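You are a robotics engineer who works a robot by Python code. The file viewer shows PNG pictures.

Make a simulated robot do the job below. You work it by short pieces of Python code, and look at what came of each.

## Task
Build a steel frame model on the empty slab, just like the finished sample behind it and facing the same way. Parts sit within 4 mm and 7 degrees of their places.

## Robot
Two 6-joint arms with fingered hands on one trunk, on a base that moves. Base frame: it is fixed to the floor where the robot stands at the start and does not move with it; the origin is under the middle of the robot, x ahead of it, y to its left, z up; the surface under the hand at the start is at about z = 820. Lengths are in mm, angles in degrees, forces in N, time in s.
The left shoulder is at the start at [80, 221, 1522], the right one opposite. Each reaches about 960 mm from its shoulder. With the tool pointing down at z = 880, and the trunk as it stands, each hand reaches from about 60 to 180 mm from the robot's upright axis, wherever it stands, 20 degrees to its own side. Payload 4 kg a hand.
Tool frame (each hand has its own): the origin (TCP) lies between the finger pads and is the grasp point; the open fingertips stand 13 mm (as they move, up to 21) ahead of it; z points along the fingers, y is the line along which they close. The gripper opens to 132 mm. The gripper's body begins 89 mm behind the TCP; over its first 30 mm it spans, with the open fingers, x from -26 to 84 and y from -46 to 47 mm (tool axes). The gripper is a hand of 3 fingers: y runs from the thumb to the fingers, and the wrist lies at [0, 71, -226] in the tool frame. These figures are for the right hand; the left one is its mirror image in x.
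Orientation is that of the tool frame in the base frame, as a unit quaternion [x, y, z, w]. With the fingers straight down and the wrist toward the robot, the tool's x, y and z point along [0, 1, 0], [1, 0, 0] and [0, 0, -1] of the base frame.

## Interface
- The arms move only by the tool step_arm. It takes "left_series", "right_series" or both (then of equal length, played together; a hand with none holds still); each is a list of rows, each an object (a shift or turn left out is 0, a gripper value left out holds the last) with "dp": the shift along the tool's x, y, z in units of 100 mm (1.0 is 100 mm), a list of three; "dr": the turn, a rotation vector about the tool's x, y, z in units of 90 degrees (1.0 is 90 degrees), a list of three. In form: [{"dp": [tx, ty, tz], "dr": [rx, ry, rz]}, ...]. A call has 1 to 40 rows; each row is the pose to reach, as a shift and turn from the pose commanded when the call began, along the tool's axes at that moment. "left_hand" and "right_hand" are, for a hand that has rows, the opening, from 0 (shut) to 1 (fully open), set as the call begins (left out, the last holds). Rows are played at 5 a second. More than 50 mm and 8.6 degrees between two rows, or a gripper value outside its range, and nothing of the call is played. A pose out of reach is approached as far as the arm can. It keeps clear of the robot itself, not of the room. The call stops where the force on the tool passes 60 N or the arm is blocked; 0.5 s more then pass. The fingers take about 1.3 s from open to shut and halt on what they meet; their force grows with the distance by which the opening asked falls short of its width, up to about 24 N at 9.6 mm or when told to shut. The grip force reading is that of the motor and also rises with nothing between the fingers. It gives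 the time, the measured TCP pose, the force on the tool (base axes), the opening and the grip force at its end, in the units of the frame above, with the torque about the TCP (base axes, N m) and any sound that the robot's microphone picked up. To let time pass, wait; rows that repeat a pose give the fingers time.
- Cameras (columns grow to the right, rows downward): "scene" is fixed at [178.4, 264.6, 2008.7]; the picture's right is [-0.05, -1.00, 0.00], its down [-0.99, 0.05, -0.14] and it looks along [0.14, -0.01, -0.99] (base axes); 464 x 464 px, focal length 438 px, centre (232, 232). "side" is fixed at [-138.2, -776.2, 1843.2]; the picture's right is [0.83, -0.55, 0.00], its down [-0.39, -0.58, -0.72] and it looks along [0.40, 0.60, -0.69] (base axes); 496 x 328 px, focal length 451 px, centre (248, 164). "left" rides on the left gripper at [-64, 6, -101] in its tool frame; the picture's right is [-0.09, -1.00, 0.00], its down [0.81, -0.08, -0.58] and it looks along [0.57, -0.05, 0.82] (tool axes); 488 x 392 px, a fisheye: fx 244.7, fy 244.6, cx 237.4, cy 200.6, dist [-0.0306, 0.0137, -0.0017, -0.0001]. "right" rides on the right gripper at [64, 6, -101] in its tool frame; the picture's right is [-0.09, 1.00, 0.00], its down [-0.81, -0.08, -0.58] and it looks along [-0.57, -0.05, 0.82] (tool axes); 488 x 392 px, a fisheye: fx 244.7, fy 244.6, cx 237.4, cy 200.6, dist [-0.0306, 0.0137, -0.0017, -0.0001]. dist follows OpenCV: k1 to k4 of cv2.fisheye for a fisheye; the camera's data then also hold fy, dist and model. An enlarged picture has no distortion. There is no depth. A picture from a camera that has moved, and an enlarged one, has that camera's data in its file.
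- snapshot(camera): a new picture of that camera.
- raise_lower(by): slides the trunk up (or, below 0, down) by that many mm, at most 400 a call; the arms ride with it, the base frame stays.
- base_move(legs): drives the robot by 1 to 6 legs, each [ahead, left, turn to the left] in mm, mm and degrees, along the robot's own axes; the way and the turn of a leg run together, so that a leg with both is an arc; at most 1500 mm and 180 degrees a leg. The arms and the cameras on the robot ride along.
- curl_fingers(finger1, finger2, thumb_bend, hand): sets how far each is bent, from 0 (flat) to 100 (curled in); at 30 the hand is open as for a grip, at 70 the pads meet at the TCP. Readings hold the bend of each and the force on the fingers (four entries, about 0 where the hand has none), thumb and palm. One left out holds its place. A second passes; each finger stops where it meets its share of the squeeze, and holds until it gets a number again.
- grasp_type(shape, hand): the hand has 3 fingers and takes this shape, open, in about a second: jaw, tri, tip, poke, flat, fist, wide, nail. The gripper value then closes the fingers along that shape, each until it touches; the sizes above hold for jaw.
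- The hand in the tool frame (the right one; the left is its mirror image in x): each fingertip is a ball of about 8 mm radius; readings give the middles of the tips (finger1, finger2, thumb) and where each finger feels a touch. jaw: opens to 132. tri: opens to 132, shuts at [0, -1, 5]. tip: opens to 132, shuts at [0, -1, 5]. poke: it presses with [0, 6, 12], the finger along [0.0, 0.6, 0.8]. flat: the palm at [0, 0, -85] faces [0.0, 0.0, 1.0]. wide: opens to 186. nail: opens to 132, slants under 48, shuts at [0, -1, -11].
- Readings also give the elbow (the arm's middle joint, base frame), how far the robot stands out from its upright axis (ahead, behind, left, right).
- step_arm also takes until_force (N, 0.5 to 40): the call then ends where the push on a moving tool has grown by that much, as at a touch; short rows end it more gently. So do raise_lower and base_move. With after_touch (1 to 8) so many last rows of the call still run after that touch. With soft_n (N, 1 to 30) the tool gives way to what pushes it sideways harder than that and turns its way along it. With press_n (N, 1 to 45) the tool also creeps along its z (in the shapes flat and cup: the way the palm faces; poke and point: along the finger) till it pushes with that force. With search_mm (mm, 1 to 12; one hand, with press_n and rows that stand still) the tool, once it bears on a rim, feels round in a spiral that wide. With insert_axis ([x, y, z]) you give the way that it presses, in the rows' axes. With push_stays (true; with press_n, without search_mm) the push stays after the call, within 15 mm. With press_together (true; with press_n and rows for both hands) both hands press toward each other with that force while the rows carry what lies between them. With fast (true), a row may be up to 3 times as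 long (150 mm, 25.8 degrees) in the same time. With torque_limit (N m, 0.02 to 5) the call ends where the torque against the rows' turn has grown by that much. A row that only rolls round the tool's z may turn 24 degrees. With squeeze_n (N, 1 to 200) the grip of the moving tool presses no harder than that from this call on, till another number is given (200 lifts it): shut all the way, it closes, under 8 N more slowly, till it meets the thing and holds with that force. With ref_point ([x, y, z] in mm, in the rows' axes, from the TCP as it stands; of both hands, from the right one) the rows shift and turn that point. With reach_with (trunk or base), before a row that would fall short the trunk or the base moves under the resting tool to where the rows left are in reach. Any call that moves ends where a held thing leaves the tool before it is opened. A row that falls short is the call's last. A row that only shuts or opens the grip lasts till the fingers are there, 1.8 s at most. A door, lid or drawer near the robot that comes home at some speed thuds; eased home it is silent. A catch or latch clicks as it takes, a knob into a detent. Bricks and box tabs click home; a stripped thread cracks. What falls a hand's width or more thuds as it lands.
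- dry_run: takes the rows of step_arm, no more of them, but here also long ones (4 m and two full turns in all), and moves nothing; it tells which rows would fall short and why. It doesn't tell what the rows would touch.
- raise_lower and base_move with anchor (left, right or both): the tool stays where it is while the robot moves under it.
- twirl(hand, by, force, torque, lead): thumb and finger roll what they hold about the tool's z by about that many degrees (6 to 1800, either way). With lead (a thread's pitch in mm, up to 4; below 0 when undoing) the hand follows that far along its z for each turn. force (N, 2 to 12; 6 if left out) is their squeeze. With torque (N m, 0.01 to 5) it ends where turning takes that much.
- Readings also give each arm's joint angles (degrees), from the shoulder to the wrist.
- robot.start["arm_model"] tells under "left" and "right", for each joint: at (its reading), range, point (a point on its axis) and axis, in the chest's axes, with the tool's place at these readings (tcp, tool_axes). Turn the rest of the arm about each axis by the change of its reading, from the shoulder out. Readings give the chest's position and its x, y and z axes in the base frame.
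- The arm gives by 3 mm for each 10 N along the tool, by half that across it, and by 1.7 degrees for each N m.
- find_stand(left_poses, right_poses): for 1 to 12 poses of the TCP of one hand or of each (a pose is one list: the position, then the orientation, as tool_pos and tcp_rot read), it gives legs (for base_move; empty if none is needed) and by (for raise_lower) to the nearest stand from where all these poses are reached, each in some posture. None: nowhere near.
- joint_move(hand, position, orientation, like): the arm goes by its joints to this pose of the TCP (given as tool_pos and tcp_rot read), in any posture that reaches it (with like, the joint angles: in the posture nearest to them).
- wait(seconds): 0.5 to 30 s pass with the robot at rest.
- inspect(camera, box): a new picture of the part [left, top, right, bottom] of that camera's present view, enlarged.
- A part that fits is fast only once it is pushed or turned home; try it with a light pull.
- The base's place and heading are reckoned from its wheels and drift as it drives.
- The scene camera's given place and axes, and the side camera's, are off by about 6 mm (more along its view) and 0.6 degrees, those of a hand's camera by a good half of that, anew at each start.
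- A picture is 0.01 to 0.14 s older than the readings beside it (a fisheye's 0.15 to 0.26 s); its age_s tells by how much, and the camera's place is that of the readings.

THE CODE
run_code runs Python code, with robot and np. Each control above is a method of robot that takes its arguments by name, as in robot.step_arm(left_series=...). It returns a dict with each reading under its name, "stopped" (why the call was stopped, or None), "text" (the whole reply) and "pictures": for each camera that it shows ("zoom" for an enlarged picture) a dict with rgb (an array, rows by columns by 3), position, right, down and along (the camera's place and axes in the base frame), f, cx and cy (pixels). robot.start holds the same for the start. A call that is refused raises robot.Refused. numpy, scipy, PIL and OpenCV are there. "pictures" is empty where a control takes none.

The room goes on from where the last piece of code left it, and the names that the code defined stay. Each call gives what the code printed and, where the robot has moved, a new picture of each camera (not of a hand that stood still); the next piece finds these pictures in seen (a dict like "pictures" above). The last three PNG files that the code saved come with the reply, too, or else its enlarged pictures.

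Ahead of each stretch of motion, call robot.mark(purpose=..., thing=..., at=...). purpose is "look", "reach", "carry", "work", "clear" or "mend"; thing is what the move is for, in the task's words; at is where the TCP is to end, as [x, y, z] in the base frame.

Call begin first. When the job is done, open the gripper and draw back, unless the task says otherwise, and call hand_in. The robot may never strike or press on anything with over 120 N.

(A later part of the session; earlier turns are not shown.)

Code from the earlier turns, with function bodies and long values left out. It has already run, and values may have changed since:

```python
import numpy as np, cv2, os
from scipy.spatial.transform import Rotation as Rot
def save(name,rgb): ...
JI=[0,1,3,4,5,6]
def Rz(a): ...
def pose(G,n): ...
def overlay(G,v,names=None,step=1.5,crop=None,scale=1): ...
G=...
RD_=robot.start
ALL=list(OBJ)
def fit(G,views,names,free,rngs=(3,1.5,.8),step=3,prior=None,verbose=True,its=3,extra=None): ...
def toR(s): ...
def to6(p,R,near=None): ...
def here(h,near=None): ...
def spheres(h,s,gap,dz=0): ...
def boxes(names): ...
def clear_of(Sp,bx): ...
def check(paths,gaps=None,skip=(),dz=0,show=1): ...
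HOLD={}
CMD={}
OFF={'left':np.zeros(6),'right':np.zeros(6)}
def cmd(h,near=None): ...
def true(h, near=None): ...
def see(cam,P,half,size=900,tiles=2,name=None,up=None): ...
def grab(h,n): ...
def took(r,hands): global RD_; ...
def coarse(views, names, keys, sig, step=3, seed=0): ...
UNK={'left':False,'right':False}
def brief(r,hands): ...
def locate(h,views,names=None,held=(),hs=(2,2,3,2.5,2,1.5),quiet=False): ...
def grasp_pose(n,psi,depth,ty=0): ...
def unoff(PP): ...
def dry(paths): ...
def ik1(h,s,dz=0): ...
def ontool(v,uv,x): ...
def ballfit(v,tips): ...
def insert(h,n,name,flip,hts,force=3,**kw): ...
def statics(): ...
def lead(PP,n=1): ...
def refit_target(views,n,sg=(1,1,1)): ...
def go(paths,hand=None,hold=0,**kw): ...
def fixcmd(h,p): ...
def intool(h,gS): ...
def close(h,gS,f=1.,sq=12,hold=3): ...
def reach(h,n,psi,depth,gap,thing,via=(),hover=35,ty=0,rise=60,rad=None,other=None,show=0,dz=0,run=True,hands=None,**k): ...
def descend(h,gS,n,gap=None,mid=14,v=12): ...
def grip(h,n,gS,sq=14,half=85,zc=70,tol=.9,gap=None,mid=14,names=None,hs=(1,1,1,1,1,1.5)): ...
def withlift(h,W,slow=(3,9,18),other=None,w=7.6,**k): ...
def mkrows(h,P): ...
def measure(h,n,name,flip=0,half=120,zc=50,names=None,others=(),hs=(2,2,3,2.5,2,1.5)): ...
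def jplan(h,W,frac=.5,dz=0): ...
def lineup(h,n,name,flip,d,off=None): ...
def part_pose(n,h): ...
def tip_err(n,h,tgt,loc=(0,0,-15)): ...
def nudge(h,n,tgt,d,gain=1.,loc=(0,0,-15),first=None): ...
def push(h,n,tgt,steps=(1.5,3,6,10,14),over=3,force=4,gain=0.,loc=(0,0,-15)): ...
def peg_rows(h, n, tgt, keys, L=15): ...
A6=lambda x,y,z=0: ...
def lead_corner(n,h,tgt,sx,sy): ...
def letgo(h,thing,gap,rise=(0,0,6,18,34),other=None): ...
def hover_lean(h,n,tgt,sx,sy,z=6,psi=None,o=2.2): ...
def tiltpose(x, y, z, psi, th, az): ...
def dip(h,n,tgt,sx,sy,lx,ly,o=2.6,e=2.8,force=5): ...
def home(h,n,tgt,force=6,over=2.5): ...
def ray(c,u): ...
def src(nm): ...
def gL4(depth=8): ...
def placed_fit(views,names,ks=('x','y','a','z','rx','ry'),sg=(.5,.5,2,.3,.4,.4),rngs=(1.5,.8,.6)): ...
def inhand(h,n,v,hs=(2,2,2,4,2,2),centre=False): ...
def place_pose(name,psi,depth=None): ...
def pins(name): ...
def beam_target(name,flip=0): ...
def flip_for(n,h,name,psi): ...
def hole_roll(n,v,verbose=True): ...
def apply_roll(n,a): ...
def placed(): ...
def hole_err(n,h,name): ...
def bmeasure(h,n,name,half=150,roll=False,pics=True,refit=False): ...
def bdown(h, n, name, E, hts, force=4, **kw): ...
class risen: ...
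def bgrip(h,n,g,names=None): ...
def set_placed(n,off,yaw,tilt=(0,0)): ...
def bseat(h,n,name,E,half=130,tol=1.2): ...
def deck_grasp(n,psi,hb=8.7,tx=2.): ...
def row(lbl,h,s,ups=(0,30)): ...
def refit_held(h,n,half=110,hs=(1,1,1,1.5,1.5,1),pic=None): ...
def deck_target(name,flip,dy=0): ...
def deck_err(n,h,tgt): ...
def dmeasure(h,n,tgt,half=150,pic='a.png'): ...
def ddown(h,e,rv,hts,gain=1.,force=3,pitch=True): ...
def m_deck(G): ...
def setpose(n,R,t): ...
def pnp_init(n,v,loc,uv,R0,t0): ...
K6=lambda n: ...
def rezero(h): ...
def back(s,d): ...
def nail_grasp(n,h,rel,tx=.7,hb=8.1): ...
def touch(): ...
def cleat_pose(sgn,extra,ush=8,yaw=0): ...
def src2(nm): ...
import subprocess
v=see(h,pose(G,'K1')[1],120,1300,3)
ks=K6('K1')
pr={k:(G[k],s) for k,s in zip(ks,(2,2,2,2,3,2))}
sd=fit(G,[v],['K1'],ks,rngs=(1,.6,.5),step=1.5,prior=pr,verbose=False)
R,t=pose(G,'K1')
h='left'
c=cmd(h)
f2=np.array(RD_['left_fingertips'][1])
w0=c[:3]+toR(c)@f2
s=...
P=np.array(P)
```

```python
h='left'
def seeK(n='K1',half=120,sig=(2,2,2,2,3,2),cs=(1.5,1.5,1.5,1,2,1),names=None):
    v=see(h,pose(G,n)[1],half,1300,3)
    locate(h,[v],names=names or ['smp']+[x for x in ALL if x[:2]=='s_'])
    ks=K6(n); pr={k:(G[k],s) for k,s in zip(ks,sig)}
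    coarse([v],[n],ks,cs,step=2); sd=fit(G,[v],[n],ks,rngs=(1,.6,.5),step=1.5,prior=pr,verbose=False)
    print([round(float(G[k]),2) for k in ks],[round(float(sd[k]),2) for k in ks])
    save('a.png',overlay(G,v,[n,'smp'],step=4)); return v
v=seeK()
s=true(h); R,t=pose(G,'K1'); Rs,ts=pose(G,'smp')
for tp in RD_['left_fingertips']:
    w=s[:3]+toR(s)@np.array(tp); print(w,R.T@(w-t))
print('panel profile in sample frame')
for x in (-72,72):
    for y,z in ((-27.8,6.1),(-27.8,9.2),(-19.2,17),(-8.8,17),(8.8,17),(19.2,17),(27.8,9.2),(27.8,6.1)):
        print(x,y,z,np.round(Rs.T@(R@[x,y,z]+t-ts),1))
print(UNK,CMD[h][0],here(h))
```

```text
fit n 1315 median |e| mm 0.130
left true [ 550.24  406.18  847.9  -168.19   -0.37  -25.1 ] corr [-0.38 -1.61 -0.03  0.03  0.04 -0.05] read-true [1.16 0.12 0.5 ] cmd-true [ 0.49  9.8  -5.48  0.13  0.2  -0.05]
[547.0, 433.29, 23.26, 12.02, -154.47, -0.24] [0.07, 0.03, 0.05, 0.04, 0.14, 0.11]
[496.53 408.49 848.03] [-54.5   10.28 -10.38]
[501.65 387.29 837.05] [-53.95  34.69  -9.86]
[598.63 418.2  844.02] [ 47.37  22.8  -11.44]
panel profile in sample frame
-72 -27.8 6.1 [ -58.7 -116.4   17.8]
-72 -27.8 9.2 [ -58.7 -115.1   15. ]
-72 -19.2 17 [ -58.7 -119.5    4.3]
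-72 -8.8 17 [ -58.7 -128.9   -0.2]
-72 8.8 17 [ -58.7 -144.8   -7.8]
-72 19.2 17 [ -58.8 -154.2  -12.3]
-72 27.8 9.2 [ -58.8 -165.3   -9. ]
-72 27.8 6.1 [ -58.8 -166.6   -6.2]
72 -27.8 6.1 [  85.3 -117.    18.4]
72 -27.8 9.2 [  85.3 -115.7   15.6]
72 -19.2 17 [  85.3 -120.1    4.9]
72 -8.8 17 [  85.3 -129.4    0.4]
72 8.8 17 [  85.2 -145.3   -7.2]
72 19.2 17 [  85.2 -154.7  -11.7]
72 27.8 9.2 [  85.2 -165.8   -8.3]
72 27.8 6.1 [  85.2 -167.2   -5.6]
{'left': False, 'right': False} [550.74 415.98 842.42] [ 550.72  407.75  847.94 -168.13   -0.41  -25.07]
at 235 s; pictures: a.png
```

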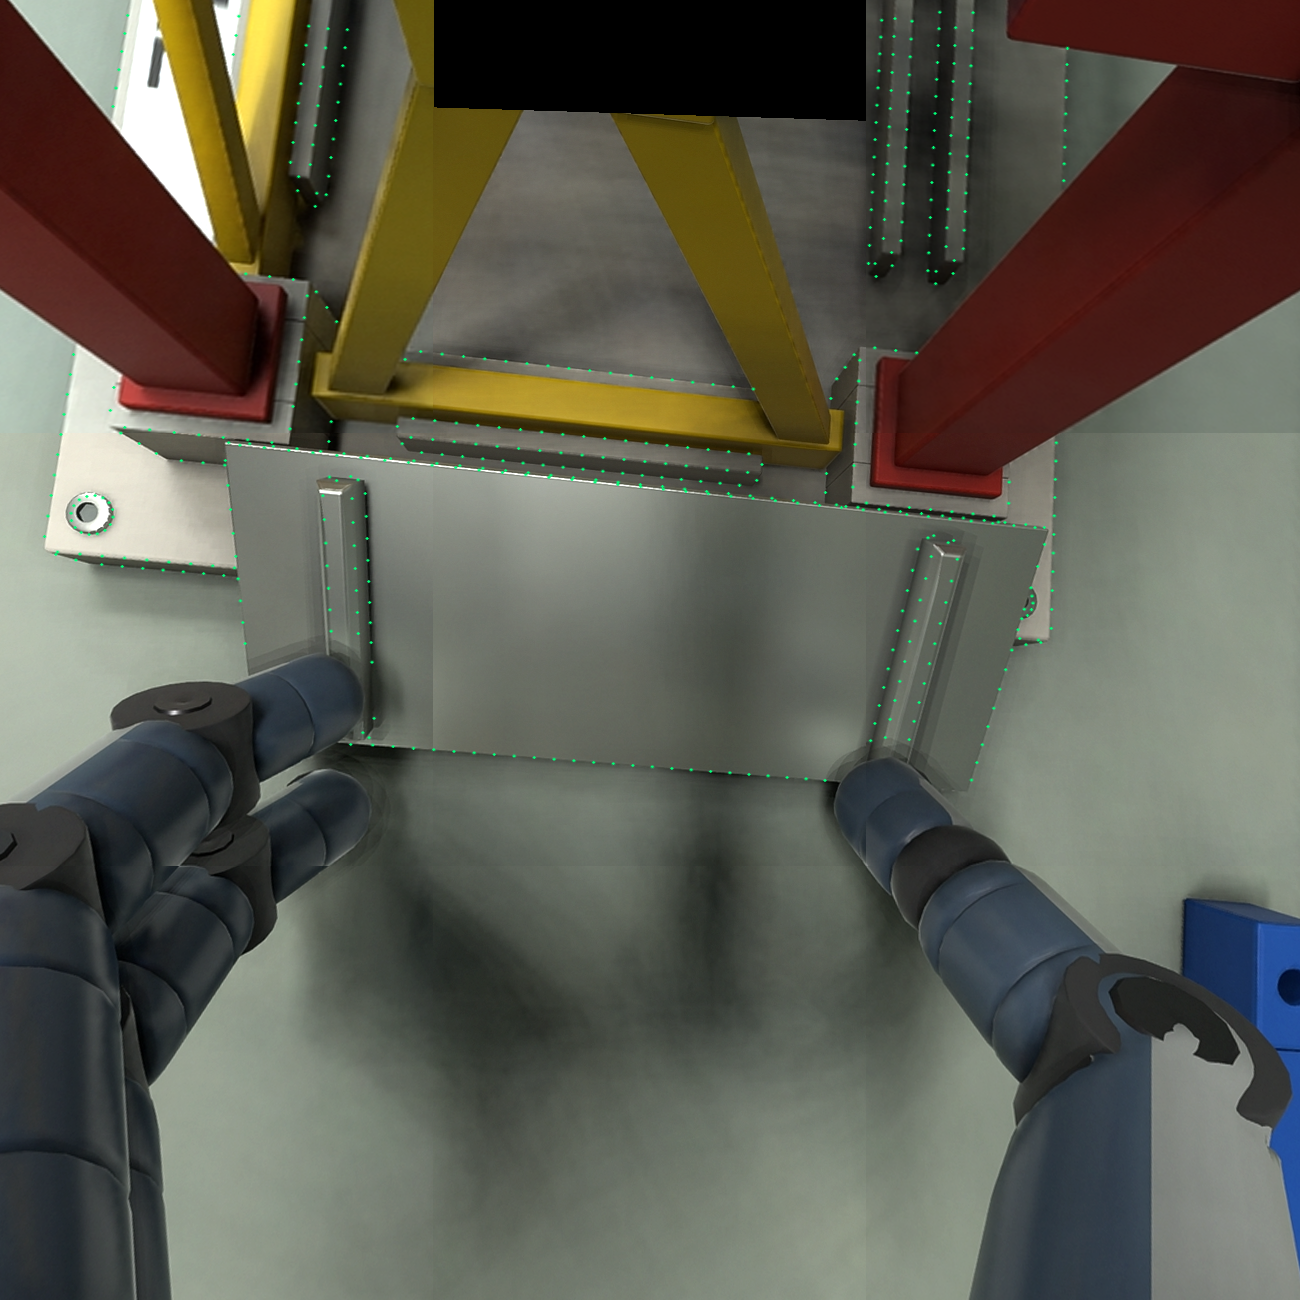

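```python
h='left'
R1,t1=pose(G,'K1')
def end_pose(yloc,zloc,extra=0,tipz=4.5,xloc=0):
    z=R1[:,2]; y=-R1[:,0]; Rt=np.c_[np.cross(y,z),y,z]
    Rt=Rot.from_rotvec(np.radians(extra)*Rz(12.24)[:,0]).as_matrix()@Rt
    p=t1+R1@[xloc,yloc,zloc]-Rt@[0,0,tipz]; return to6(p,Rt,cmd(h)[3])
for ex in (0,2):
    g=end_pose(4,6.5,ex,1.); print(g)
    check({h:np.array([back(g,25),back(g,12),g])},{h:132},skip=('K1',))
    sp=spheres(h,g,132); 
    bx=boxes([x for x in ALL if x[:2]=='s_' or x=='smp'])
    for tag in np.unique(sp[:,4]): print(tag,clear_of(sp[sp[:,4]==tag],bx))
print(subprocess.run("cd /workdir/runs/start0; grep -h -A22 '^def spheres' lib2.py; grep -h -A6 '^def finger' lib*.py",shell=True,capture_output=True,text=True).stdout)
try: src('spheres'); src('finger')
except Exception as e: print(e)
```

```text
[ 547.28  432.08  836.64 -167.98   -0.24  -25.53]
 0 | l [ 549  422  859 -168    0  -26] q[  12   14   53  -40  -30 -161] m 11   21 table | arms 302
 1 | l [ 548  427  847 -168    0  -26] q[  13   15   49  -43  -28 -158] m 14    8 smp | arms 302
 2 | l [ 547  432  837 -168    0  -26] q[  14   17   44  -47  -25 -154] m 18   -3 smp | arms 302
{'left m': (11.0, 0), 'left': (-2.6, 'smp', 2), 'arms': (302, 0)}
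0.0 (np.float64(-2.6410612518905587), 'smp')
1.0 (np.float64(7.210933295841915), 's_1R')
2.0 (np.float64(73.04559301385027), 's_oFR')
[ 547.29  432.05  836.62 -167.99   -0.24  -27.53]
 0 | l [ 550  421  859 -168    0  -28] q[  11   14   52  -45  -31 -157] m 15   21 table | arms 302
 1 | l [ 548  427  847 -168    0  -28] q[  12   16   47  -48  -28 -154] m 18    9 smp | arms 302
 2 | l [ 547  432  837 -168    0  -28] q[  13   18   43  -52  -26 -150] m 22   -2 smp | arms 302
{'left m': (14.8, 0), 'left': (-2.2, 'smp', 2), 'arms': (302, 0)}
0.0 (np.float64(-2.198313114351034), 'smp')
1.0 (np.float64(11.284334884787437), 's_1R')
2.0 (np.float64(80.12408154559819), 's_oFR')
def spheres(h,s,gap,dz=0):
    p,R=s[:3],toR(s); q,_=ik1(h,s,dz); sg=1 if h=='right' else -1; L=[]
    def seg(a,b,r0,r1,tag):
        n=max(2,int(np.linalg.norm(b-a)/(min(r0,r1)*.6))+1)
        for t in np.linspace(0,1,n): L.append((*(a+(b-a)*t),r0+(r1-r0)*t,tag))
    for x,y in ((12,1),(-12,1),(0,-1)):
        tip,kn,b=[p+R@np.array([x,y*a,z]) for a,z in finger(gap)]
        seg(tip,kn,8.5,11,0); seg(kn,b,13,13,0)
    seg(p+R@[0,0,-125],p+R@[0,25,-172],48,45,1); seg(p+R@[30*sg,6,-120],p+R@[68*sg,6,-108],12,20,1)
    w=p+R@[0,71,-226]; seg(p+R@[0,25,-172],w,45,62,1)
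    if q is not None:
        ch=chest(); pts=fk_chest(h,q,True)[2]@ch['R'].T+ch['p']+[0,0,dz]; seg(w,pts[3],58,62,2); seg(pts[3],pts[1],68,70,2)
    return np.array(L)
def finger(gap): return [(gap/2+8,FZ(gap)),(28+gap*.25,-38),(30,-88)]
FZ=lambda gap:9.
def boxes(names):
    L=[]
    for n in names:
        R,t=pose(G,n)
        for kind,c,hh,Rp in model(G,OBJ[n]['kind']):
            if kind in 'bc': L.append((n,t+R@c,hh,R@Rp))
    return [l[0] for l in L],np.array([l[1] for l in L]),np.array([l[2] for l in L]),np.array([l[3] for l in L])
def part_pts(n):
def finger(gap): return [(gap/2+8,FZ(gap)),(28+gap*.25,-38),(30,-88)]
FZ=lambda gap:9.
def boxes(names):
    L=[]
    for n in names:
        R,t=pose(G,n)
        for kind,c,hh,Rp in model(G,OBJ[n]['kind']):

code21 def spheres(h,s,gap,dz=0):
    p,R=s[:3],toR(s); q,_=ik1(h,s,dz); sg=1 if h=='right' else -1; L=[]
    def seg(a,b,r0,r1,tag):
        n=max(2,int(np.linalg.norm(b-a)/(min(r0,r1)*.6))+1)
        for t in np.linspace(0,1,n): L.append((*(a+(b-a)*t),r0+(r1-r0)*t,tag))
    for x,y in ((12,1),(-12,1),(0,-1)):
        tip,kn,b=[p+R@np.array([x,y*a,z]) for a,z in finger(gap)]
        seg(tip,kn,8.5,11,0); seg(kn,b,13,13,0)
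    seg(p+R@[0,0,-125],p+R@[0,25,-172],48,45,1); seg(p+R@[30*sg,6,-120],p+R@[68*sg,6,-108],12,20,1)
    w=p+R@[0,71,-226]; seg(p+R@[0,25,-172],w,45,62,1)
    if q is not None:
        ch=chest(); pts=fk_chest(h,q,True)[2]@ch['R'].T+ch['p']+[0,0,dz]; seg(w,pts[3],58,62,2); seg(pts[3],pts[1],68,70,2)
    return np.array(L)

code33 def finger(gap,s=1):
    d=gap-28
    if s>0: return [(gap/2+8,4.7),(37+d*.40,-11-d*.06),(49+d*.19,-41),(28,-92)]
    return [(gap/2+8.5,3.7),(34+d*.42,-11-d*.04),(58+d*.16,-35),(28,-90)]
at 235 s; pictures: none, as the robot has not moved
```

```python
h='left'; g=end_pose(4,6.5,1,1.); c=cmd(h); s=true(h)
hv=back(g,22)+OFF[h]
P=np.array([back(c,4),back(c,9)+(hv-back(c,9))*.25,back(c,9)+(hv-back(c,9))*.7,hv]); check(unoff({h:P}),{h:120})
robot.mark(purpose='mend',thing='fallen deck panel',at=[float(x) for x in g[:3]])
r=go({h:P},hand={h:1.0})
r=robot.grasp_type(shape='wide',hand=h); took(r,(h,)); brief(r,(h,))
v=seeK()
s=true(h); R,t=pose(G,'K1')
for tp in RD_['left_fingertips']:
    w=s[:3]+toR(s)@np.array(tp); print(w,R.T@(w-t))
```

```text
0 | l [ 551  405  852 -168    0  -25] q[  10   14   52  -43  -30 -157] m 15   12 K1 | arms 302
 1 | l [ 551  407  856 -168    0  -25] q[  10   14   53  -42  -31 -158] m 14   15 K1 | arms 302
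 2 | l [ 550  416  856 -168    0  -26] q[  11   14   52  -43  -30 -158] m 14   12 K1 | arms 302
 3 | l [ 549  422  856 -168    0  -27] q[  12   15   52  -43  -30 -158] m 14    9 K1 | arms 302
{'left m': (13.6, 3), 'left': (9.5, 'K1', 3), 'arms': (302, 0)}
t236.9 left [ 550.82  423.8   856.3  -168.21   -0.14  -26.34] F [0.4, 0.2, 0.6] M [0.03, -0.01, -0.01] gap 131.8 ff [0.0, 0.0, 0.1, 0.0, 0.0, 0.1] tips [[-12.1, 73.9, 4.9], [11.7, 73.7, 6.9], [-0.1, -76.0, 3.6]] q [12.2, 14.3, 0.0, 52.1, -42.3, -29.8, -159.7] chest [4.3, -0.7, 1585.2]
t237.8 left [ 550.68  423.84  856.3  -168.22   -0.13  -26.36] F [-0.8, -0.8, 0.8] M [0.0, -0.01, 0.01] gap 184.6 ff [0.0, 0.1, 0.0, 0.0, 0.0, 0.0] tips [[-12.3, 101.7, -11.9], [12.3, 101.9, -12.2], [0.4, -101.1, -13.2]] q [12.2, 14.3, 0.0, 52.1, -42.4, -29.8, -159.6] chest [4.3, -0.6, 1585.2]
fit n 1243 median |e| mm 0.106
left true [ 549.51  422.67  856.49 -168.19   -0.01  -26.49] corr [-0.89 -1.4   0.23  0.1   0.14  0.03] read-true [0.39 0.53 0.91] cmd-true [ 0.24  9.57 -5.65  0.33 -0.03 -0.09]
[546.83, 433.36, 23.18, 11.93, -154.52, -0.42] [0.06, 0.03, 0.05, 0.03, 0.12, 0.1]
[448.79 407.43 872.61] [-101.06   -8.33  -29.38]
[453.13 385.71 861.9 ] [-101.38   16.27  -29.24]
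[649.74 437.25 868.14] [101.68   5.38 -29.32]
at 238 s; pictures: scene, left, side, a.png
```

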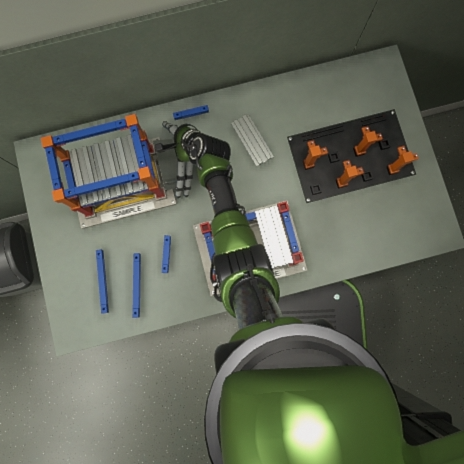

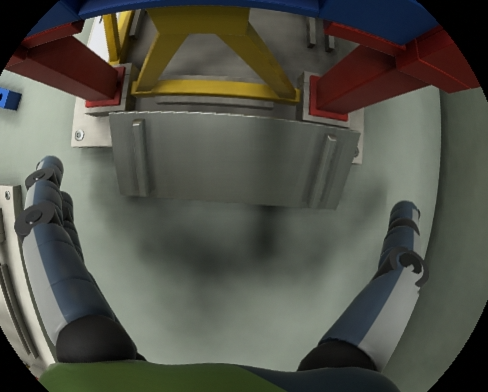

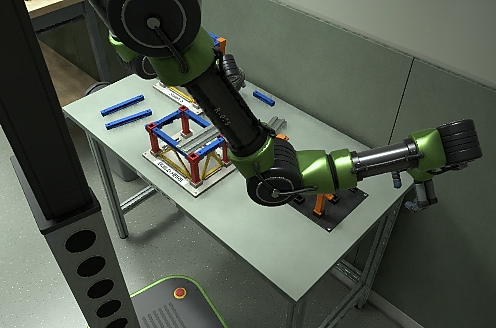

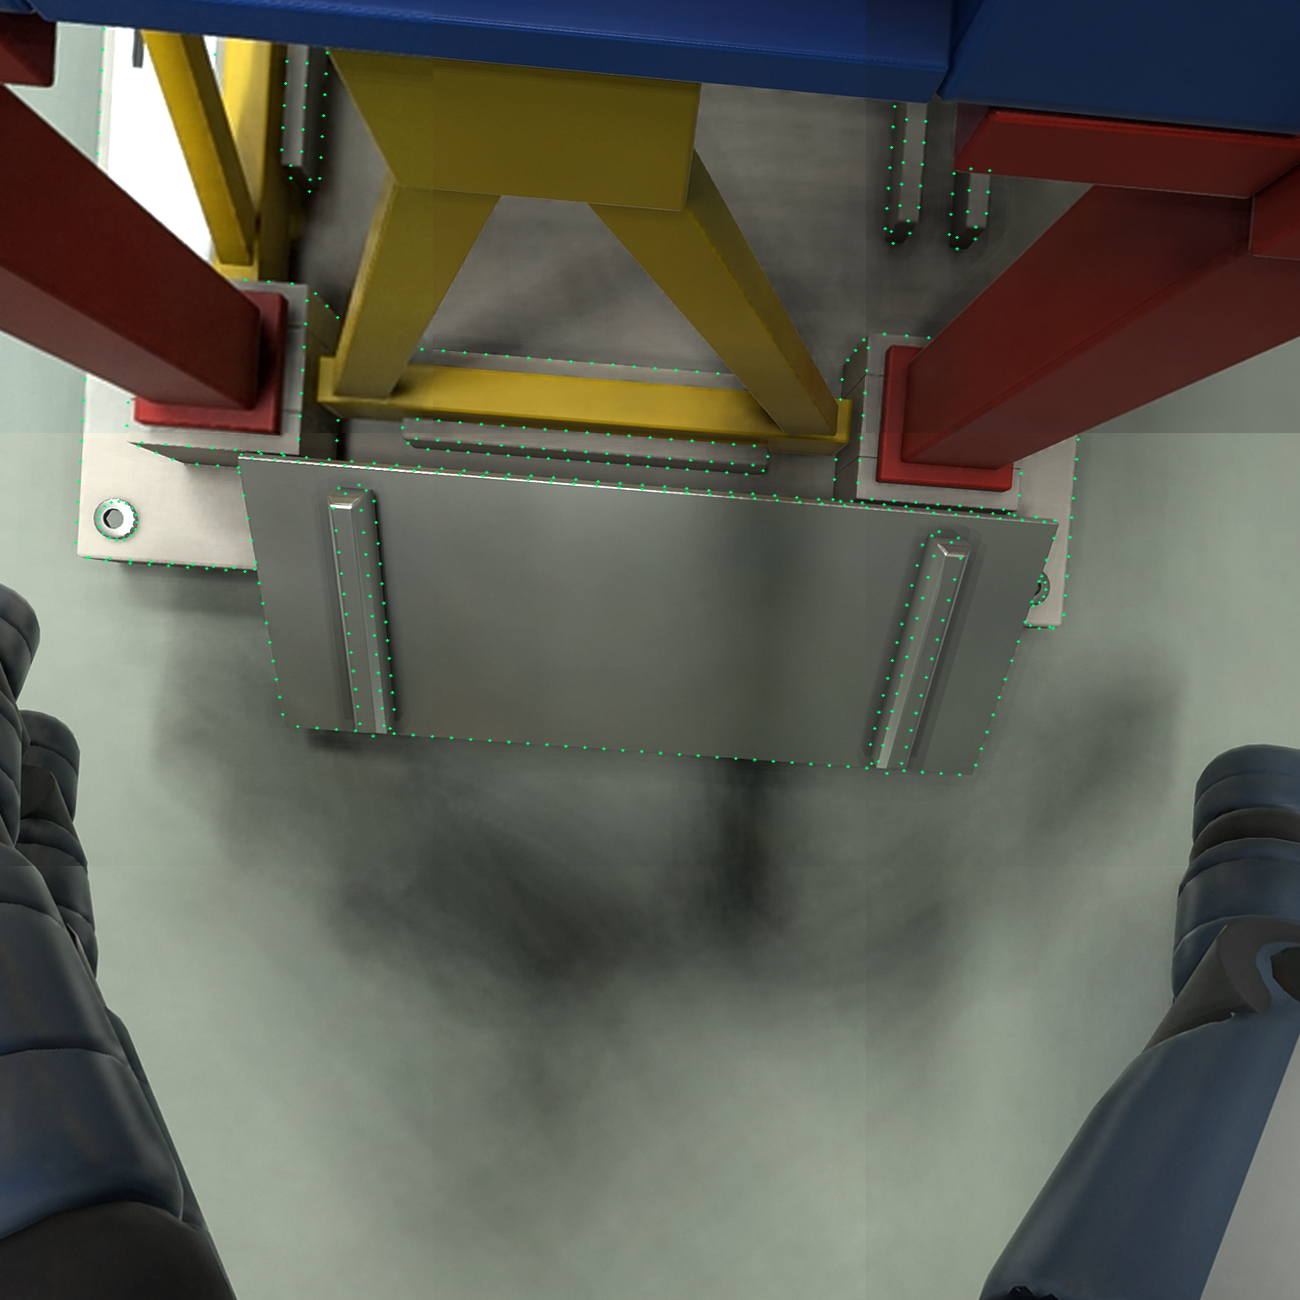

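```python
h='left'; R1,t1=pose(G,'K1'); g=end_pose(4.5,4.5,1,-0.5); s=true(h); c=cmd(h); print(g,s)
P=np.array([back(g,d)+OFF[h] for d in (19,14,9,5,2,0)])
r=go({h:P},hand={h:154/186},until_force=2.5); touch()
v=seeK()
def tipsK(n='K1'):
    s=true(h); R,t=pose(G,n)
    for tp in RD_[h+'_fingertips']:
        w=s[:3]+toR(s)@np.array(tp); print(w,R.T@(w-t))
tipsK()
```

```text
[ 547.26  431.51  836.8  -168.08   -0.41  -26.48] [ 549.51  422.67  856.49 -168.19   -0.01  -26.49]
t239.4 left [ 547.29  432.51  837.77 -167.63   -0.49  -26.22] F [-0.1, -0.4, -0.3] M [0.0, 0.01, 0.02] gap 154.5 ff [0.1, 0.1, 0.0, 0.1, 0.1, 0.1] tips [[-12.3, 84.2, -1.2], [12.3, 84.7, -0.4], [-0.5, -85.7, -3.3]] q [13.4, 16.9, 0.0, 44.3, -49.4, -25.5, -151.9] chest [4.5, -0.5, 1585.2]
[]
fit n 1102 median |e| mm 0.116
left true [ 547.53  431.4   837.85 -167.67   -0.47  -26.23] corr [ 0.28 -1.12  0.08  0.01  0.02 -0.04] read-true [ 0.17  1.   -1.35] cmd-true [-0.03  9.69 -6.7  -0.08  0.03 -0.34]
[546.75, 433.32, 23.27, 11.96, -154.82, -0.37] [0.06, 0.02, 0.05, 0.03, 0.1, 0.09]
[462.98 423.67 843.66] [-83.94  -7.52   2.58]
[467.22 402.37 832.07] [-84.28  17.06   3.83]
[631.45 448.7  841.74] [86.03  3.18  0.88]
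at 239 s; pictures: scene, left, side, a.png
```

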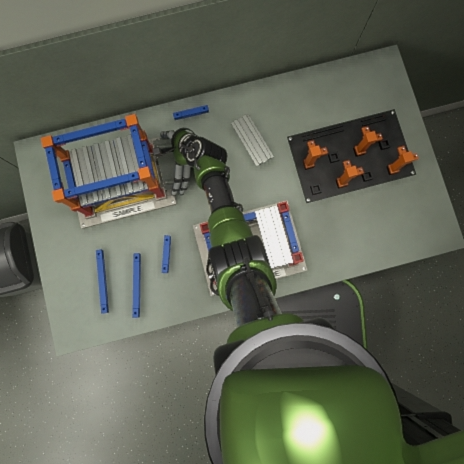

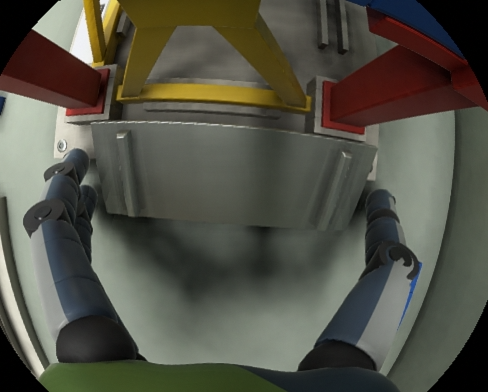

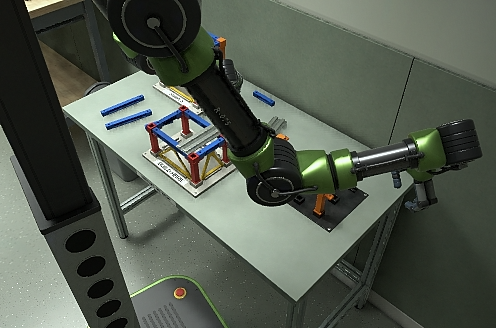

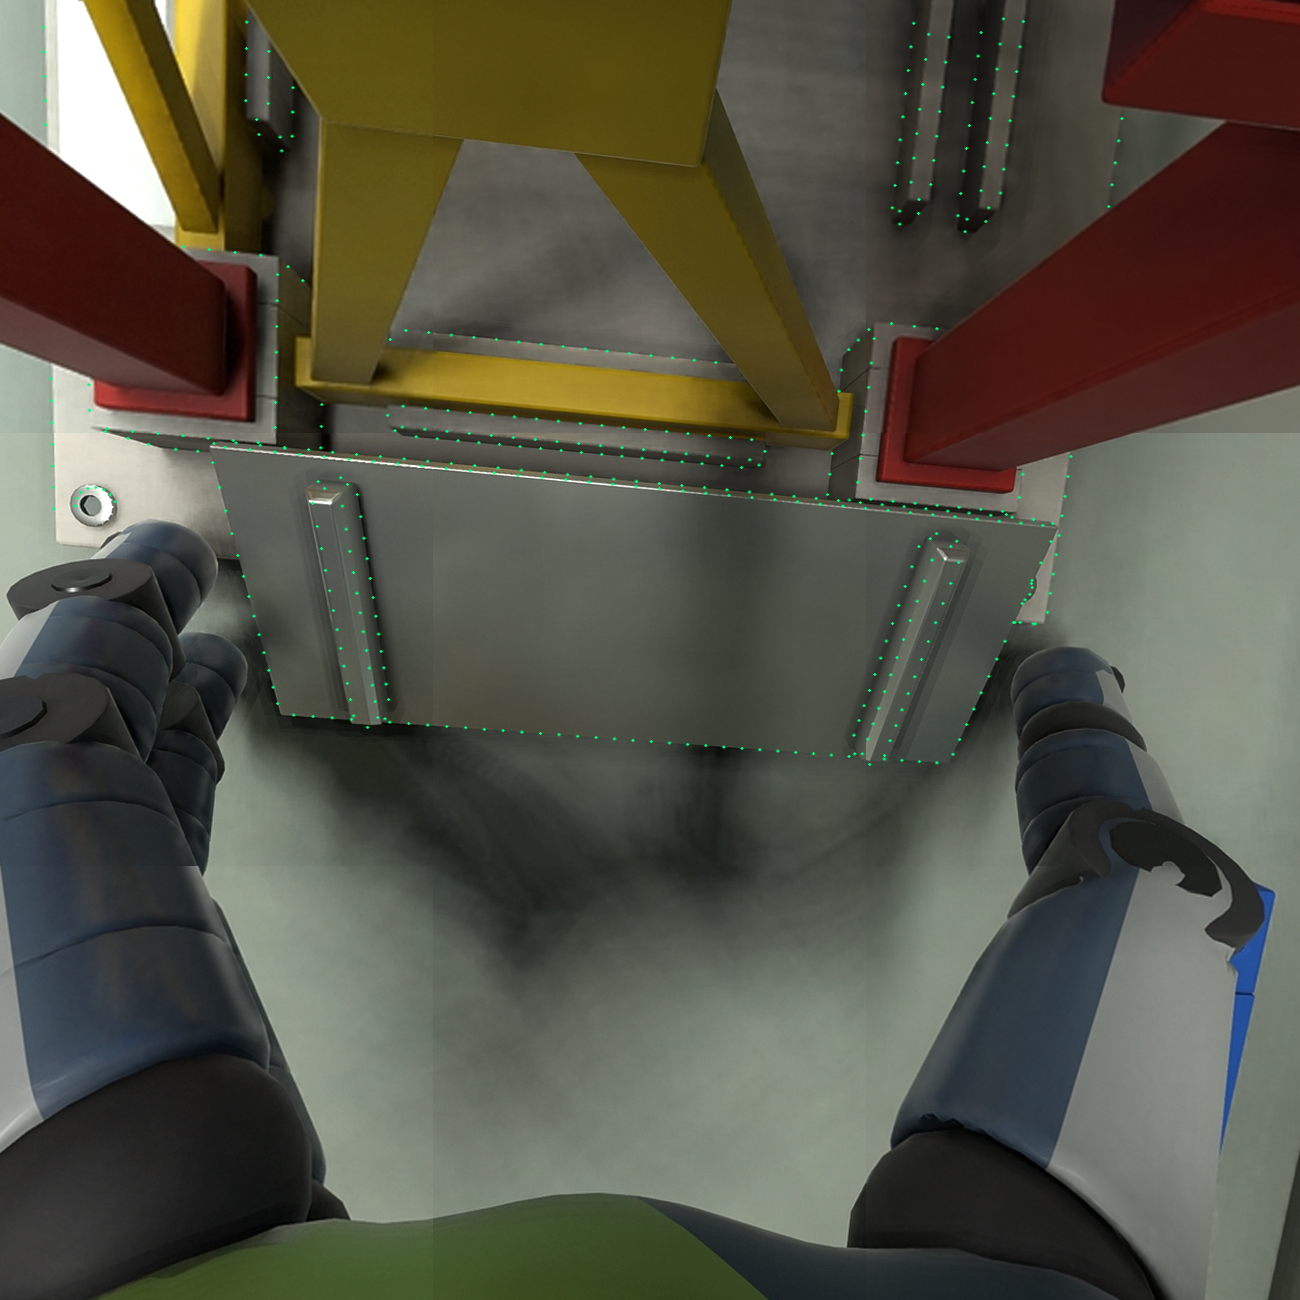

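```python
h='left'; c=cmd(h); e=back(c,-2.6); e[4]+=0.8; e[5]+=0.5
r=go({h:np.array([(c+e)/2,e])},until_force=2.5); touch()
c=cmd(h); r=go({h:np.array([c]*2)},hand={h:130/186},squeeze_n=12); touch()
v=seeK(); tipsK()
```

```text
t241.0 left [ 546.05  434.96  834.56 -167.6     0.24  -25.91] F [-0.1, -0.6, 0.0] M [-0.02, 0.01, 0.03] gap 154.5 ff [0.1, 0.0, 0.0, 0.0, 0.0, 0.1] tips [[-12.3, 84.2, -1.2], [12.3, 84.7, -0.4], [-0.5, -85.7, -3.3]] q [13.8, 17.7, 0.0, 42.7, -48.9, -25.0, -152.4] chest [4.5, -0.5, 1585.2]
[]
t242.3 left [ 546.67  434.91  835.01 -167.68    0.33  -26.11] F [-0.5, -0.6, 4.7] M [0.02, 0.07, -0.06] gap 143.7 ff [4.4, 5.3, 0.1, 0.1, 8.3, 0.0] tips [[-12.6, 80.2, 2.2], [12.5, 80.4, 2.1], [-0.5, -80.3, 1.1]] q [13.7, 17.7, 0.0, 42.9, -48.6, -25.2, -152.8] chest [4.5, -1.0, 1584.7]
['left_touch: [[-11.2, 75.7, 1.4], [11.9, 74.0, -1.7], [-0.1, -72.6, -2.6]]']
fit n 1041 median |e| mm 0.116
left true [ 546.21  432.76  834.78 -167.75    0.31  -26.08] corr [-0.49 -2.1  -0.24 -0.02 -0.02 -0.08] read-true [1.19 0.54 0.32] cmd-true [ 1.07  9.46 -5.95  0.    0.04  0.01]
[546.41, 433.19, 25.15, 12.27, -152.44, -0.02] [0.07, 0.02, 0.06, 0.02, 0.1, 0.11]
[465.25 427.76 838.78] [-80.46  -7.61  11.2 ]
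[469.78 405.63 827.83] [-80.74  17.47  10.46]
[624.48 450.7  833.57] [80.    4.94 10.6 ]
at 242 s; pictures: scene, left, side, a.png
```

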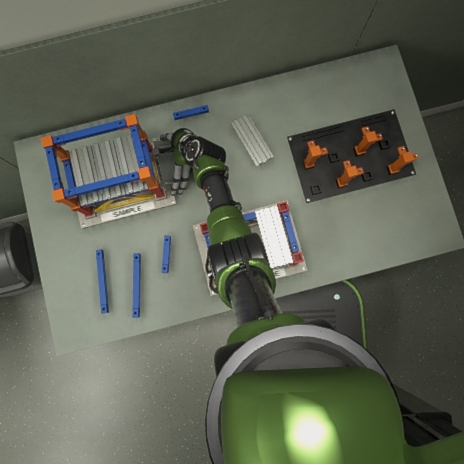

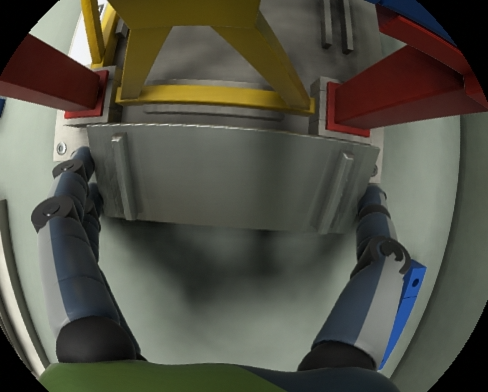

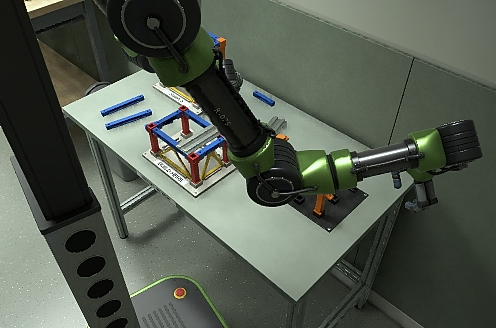

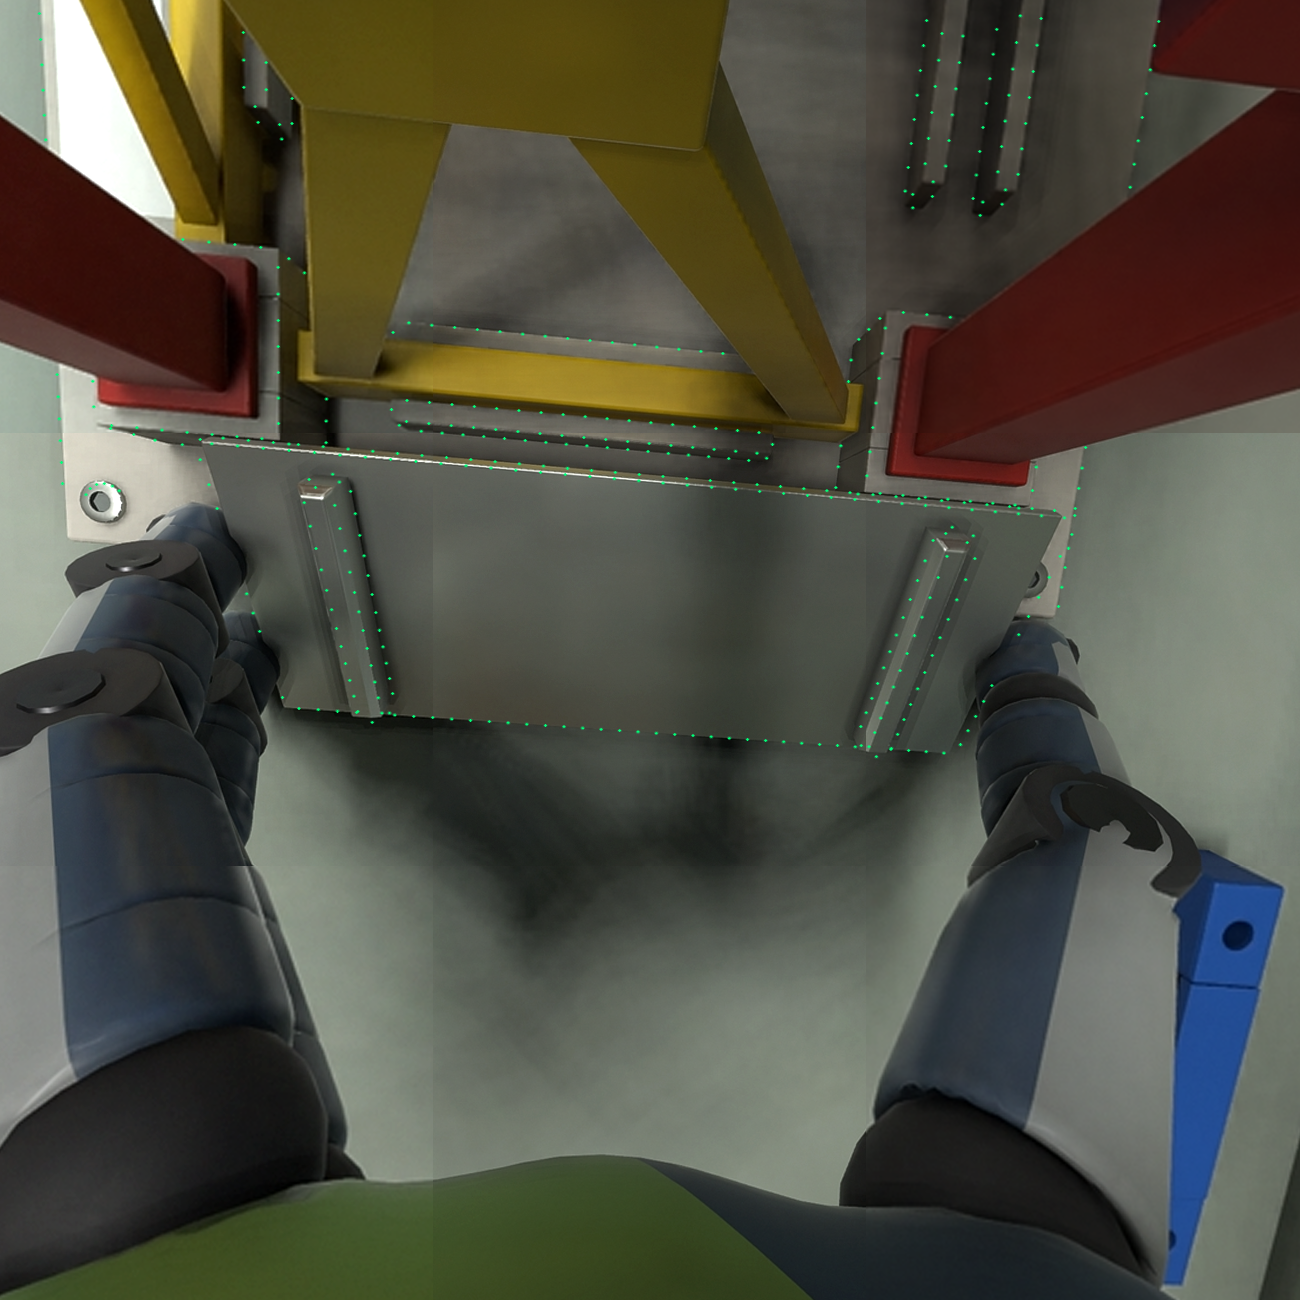

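```python
h='left'; grab(h,'K1'); c=cmd(h); s=true(h)
# set-down pose: lower finger's ball 1 mm over the table
f2=np.array(RD_['left_fingertips'][1]); e=s+A6(0,-54); e[5]=-15.5; e[2]=820+9.0-(toR(e)@f2)[2]; print(e,ik1(h,e))
W=[s+A6(0,-2)+[0,0,3,0,0,0],s+A6(0,-10)+[0,0,7,0,0,0.5]]
for f,dz in ((.42,8),(.68,7),(.88,5),(.98,2.5),(1,0.8),(1,-0.5)):
    x=s+(e-s)*f; x[2]+=dz; W.append(x)
P=np.array(W)+OFF[h]; check(unoff({h:P}),{h:144},show=1)
if dry({h:P}):
    robot.mark(purpose='mend',thing='fallen deck panel',at=[float(x) for x in e[:3]])
    r=go({h:P[:-2]}); touch()
    s=true(h); print(s, (s[:3]+toR(s)@f2))
```

```text
in hand [-4.93 -0.23 -9.21]
[ 557.66  379.99  833.92 -167.75    0.31  -15.5 ] (array([  11.54,   15.58,    0.  ,   48.85,  -28.16,  -26.68, -163.97]), np.float64(8.027038513224568))
 0 | l [ 547  431  838 -168    0  -26] q[  13   17   44  -47  -26 -154] m 18   -1 smp held    4 table | arms 302
 1 | l [ 548  423  842 -168    0  -26] q[  12   16   46  -45  -28 -156] m 16    5 table held    8 table | arms 302
 2 | l [ 551  411  842 -168    0  -22] q[  13   15   49  -37  -28 -161] m 11    6 table held   10 table | arms 302
 3 | l [ 554  397  841 -168    0  -19] q[  12   15   50  -32  -28 -163] m  9    5 table held    9 table | arms 302
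 4 | l [ 556  386  839 -168    0  -17] q[  12   15   50  -29  -28 -164] m  8    3 table held    7 table | arms 302
 5 | l [ 557  381  836 -168    0  -16] q[  12   15   50  -28  -27 -164] m  8    1 table held    5 table | arms 302
 6 | l [ 558  380  835 -168    0  -16] q[  12   15   49  -28  -27 -164] m  8   -1 table held    3 table | arms 302
 7 | l [ 558  380  833 -168    0  -16] q[  12   16   49  -28  -27 -164] m  8   -2 table held    2 table | arms 302
{'left m': (7.5, 5), 'left': (-2.1, 'table', 7), 'arms': (302, 0)}
['every row is in reach']
t244.2 left [ 559.04  382.91  837.83 -167.56   -0.07  -15.58] F [0.6, 1.3, 3.3] M [0.03, -0.12, 0.03] gap 125.6 ff [1.0, 0.5, 0.0, 0.0, 2.7, 0.0] tips [[-11.6, 72.3, 4.8], [11.5, 69.7, 5.5], [-0.2, -72.8, 4.7]] q [11.7, 14.7, 0.0, 50.9, -28.0, -27.1, -164.4] chest [4.5, -0.8, 1585.9]
['left_touch: [[-12.3, 64.6, -0.1], [9.4, 63.3, 7.2], [-1.7, -67.1, 7.8]]']
[ 559.04  382.91  837.83 -167.56   -0.07  -15.58] [483.01 354.38 832.35]
at 244 s; pictures: scene, left, side
```

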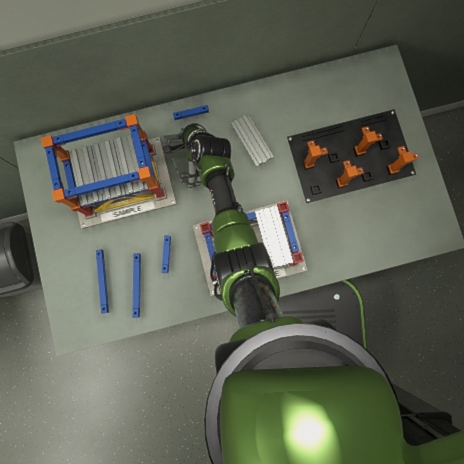

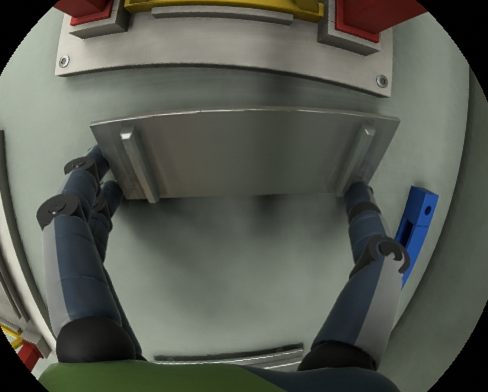

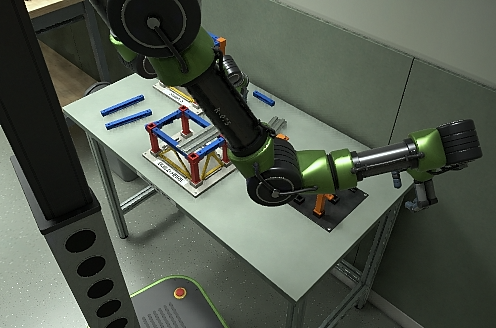

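```python
h='left'; R,t=pose(G,'K1'); HOLD.pop('K1'); setpose('K1',R,t)
v=see(h,np.array([558,385,840.]),130,1300,3); locate(h,[v],names=['smp','S2']+[x for x in ALL if x[:2]=='s_'])
save('b.png',v['rgb'])
v2=see('scene',np.array([558,385,840.]),110,900,2); save('c.png',v2['rgb'])
src2('pnp_init')
try: src('pnp_init')
except Exception as e: print(e)
```

```text
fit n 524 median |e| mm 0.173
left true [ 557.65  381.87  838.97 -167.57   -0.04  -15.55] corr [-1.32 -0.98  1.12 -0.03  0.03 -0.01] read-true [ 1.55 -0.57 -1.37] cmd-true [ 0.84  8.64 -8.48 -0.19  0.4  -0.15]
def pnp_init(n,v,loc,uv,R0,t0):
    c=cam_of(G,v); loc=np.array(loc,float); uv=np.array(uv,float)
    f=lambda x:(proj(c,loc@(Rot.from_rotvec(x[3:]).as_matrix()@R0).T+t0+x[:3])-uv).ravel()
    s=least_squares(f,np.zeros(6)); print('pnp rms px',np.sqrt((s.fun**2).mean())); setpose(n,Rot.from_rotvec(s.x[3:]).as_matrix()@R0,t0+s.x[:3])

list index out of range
at 244 s; pictures: b.png, c.png
```

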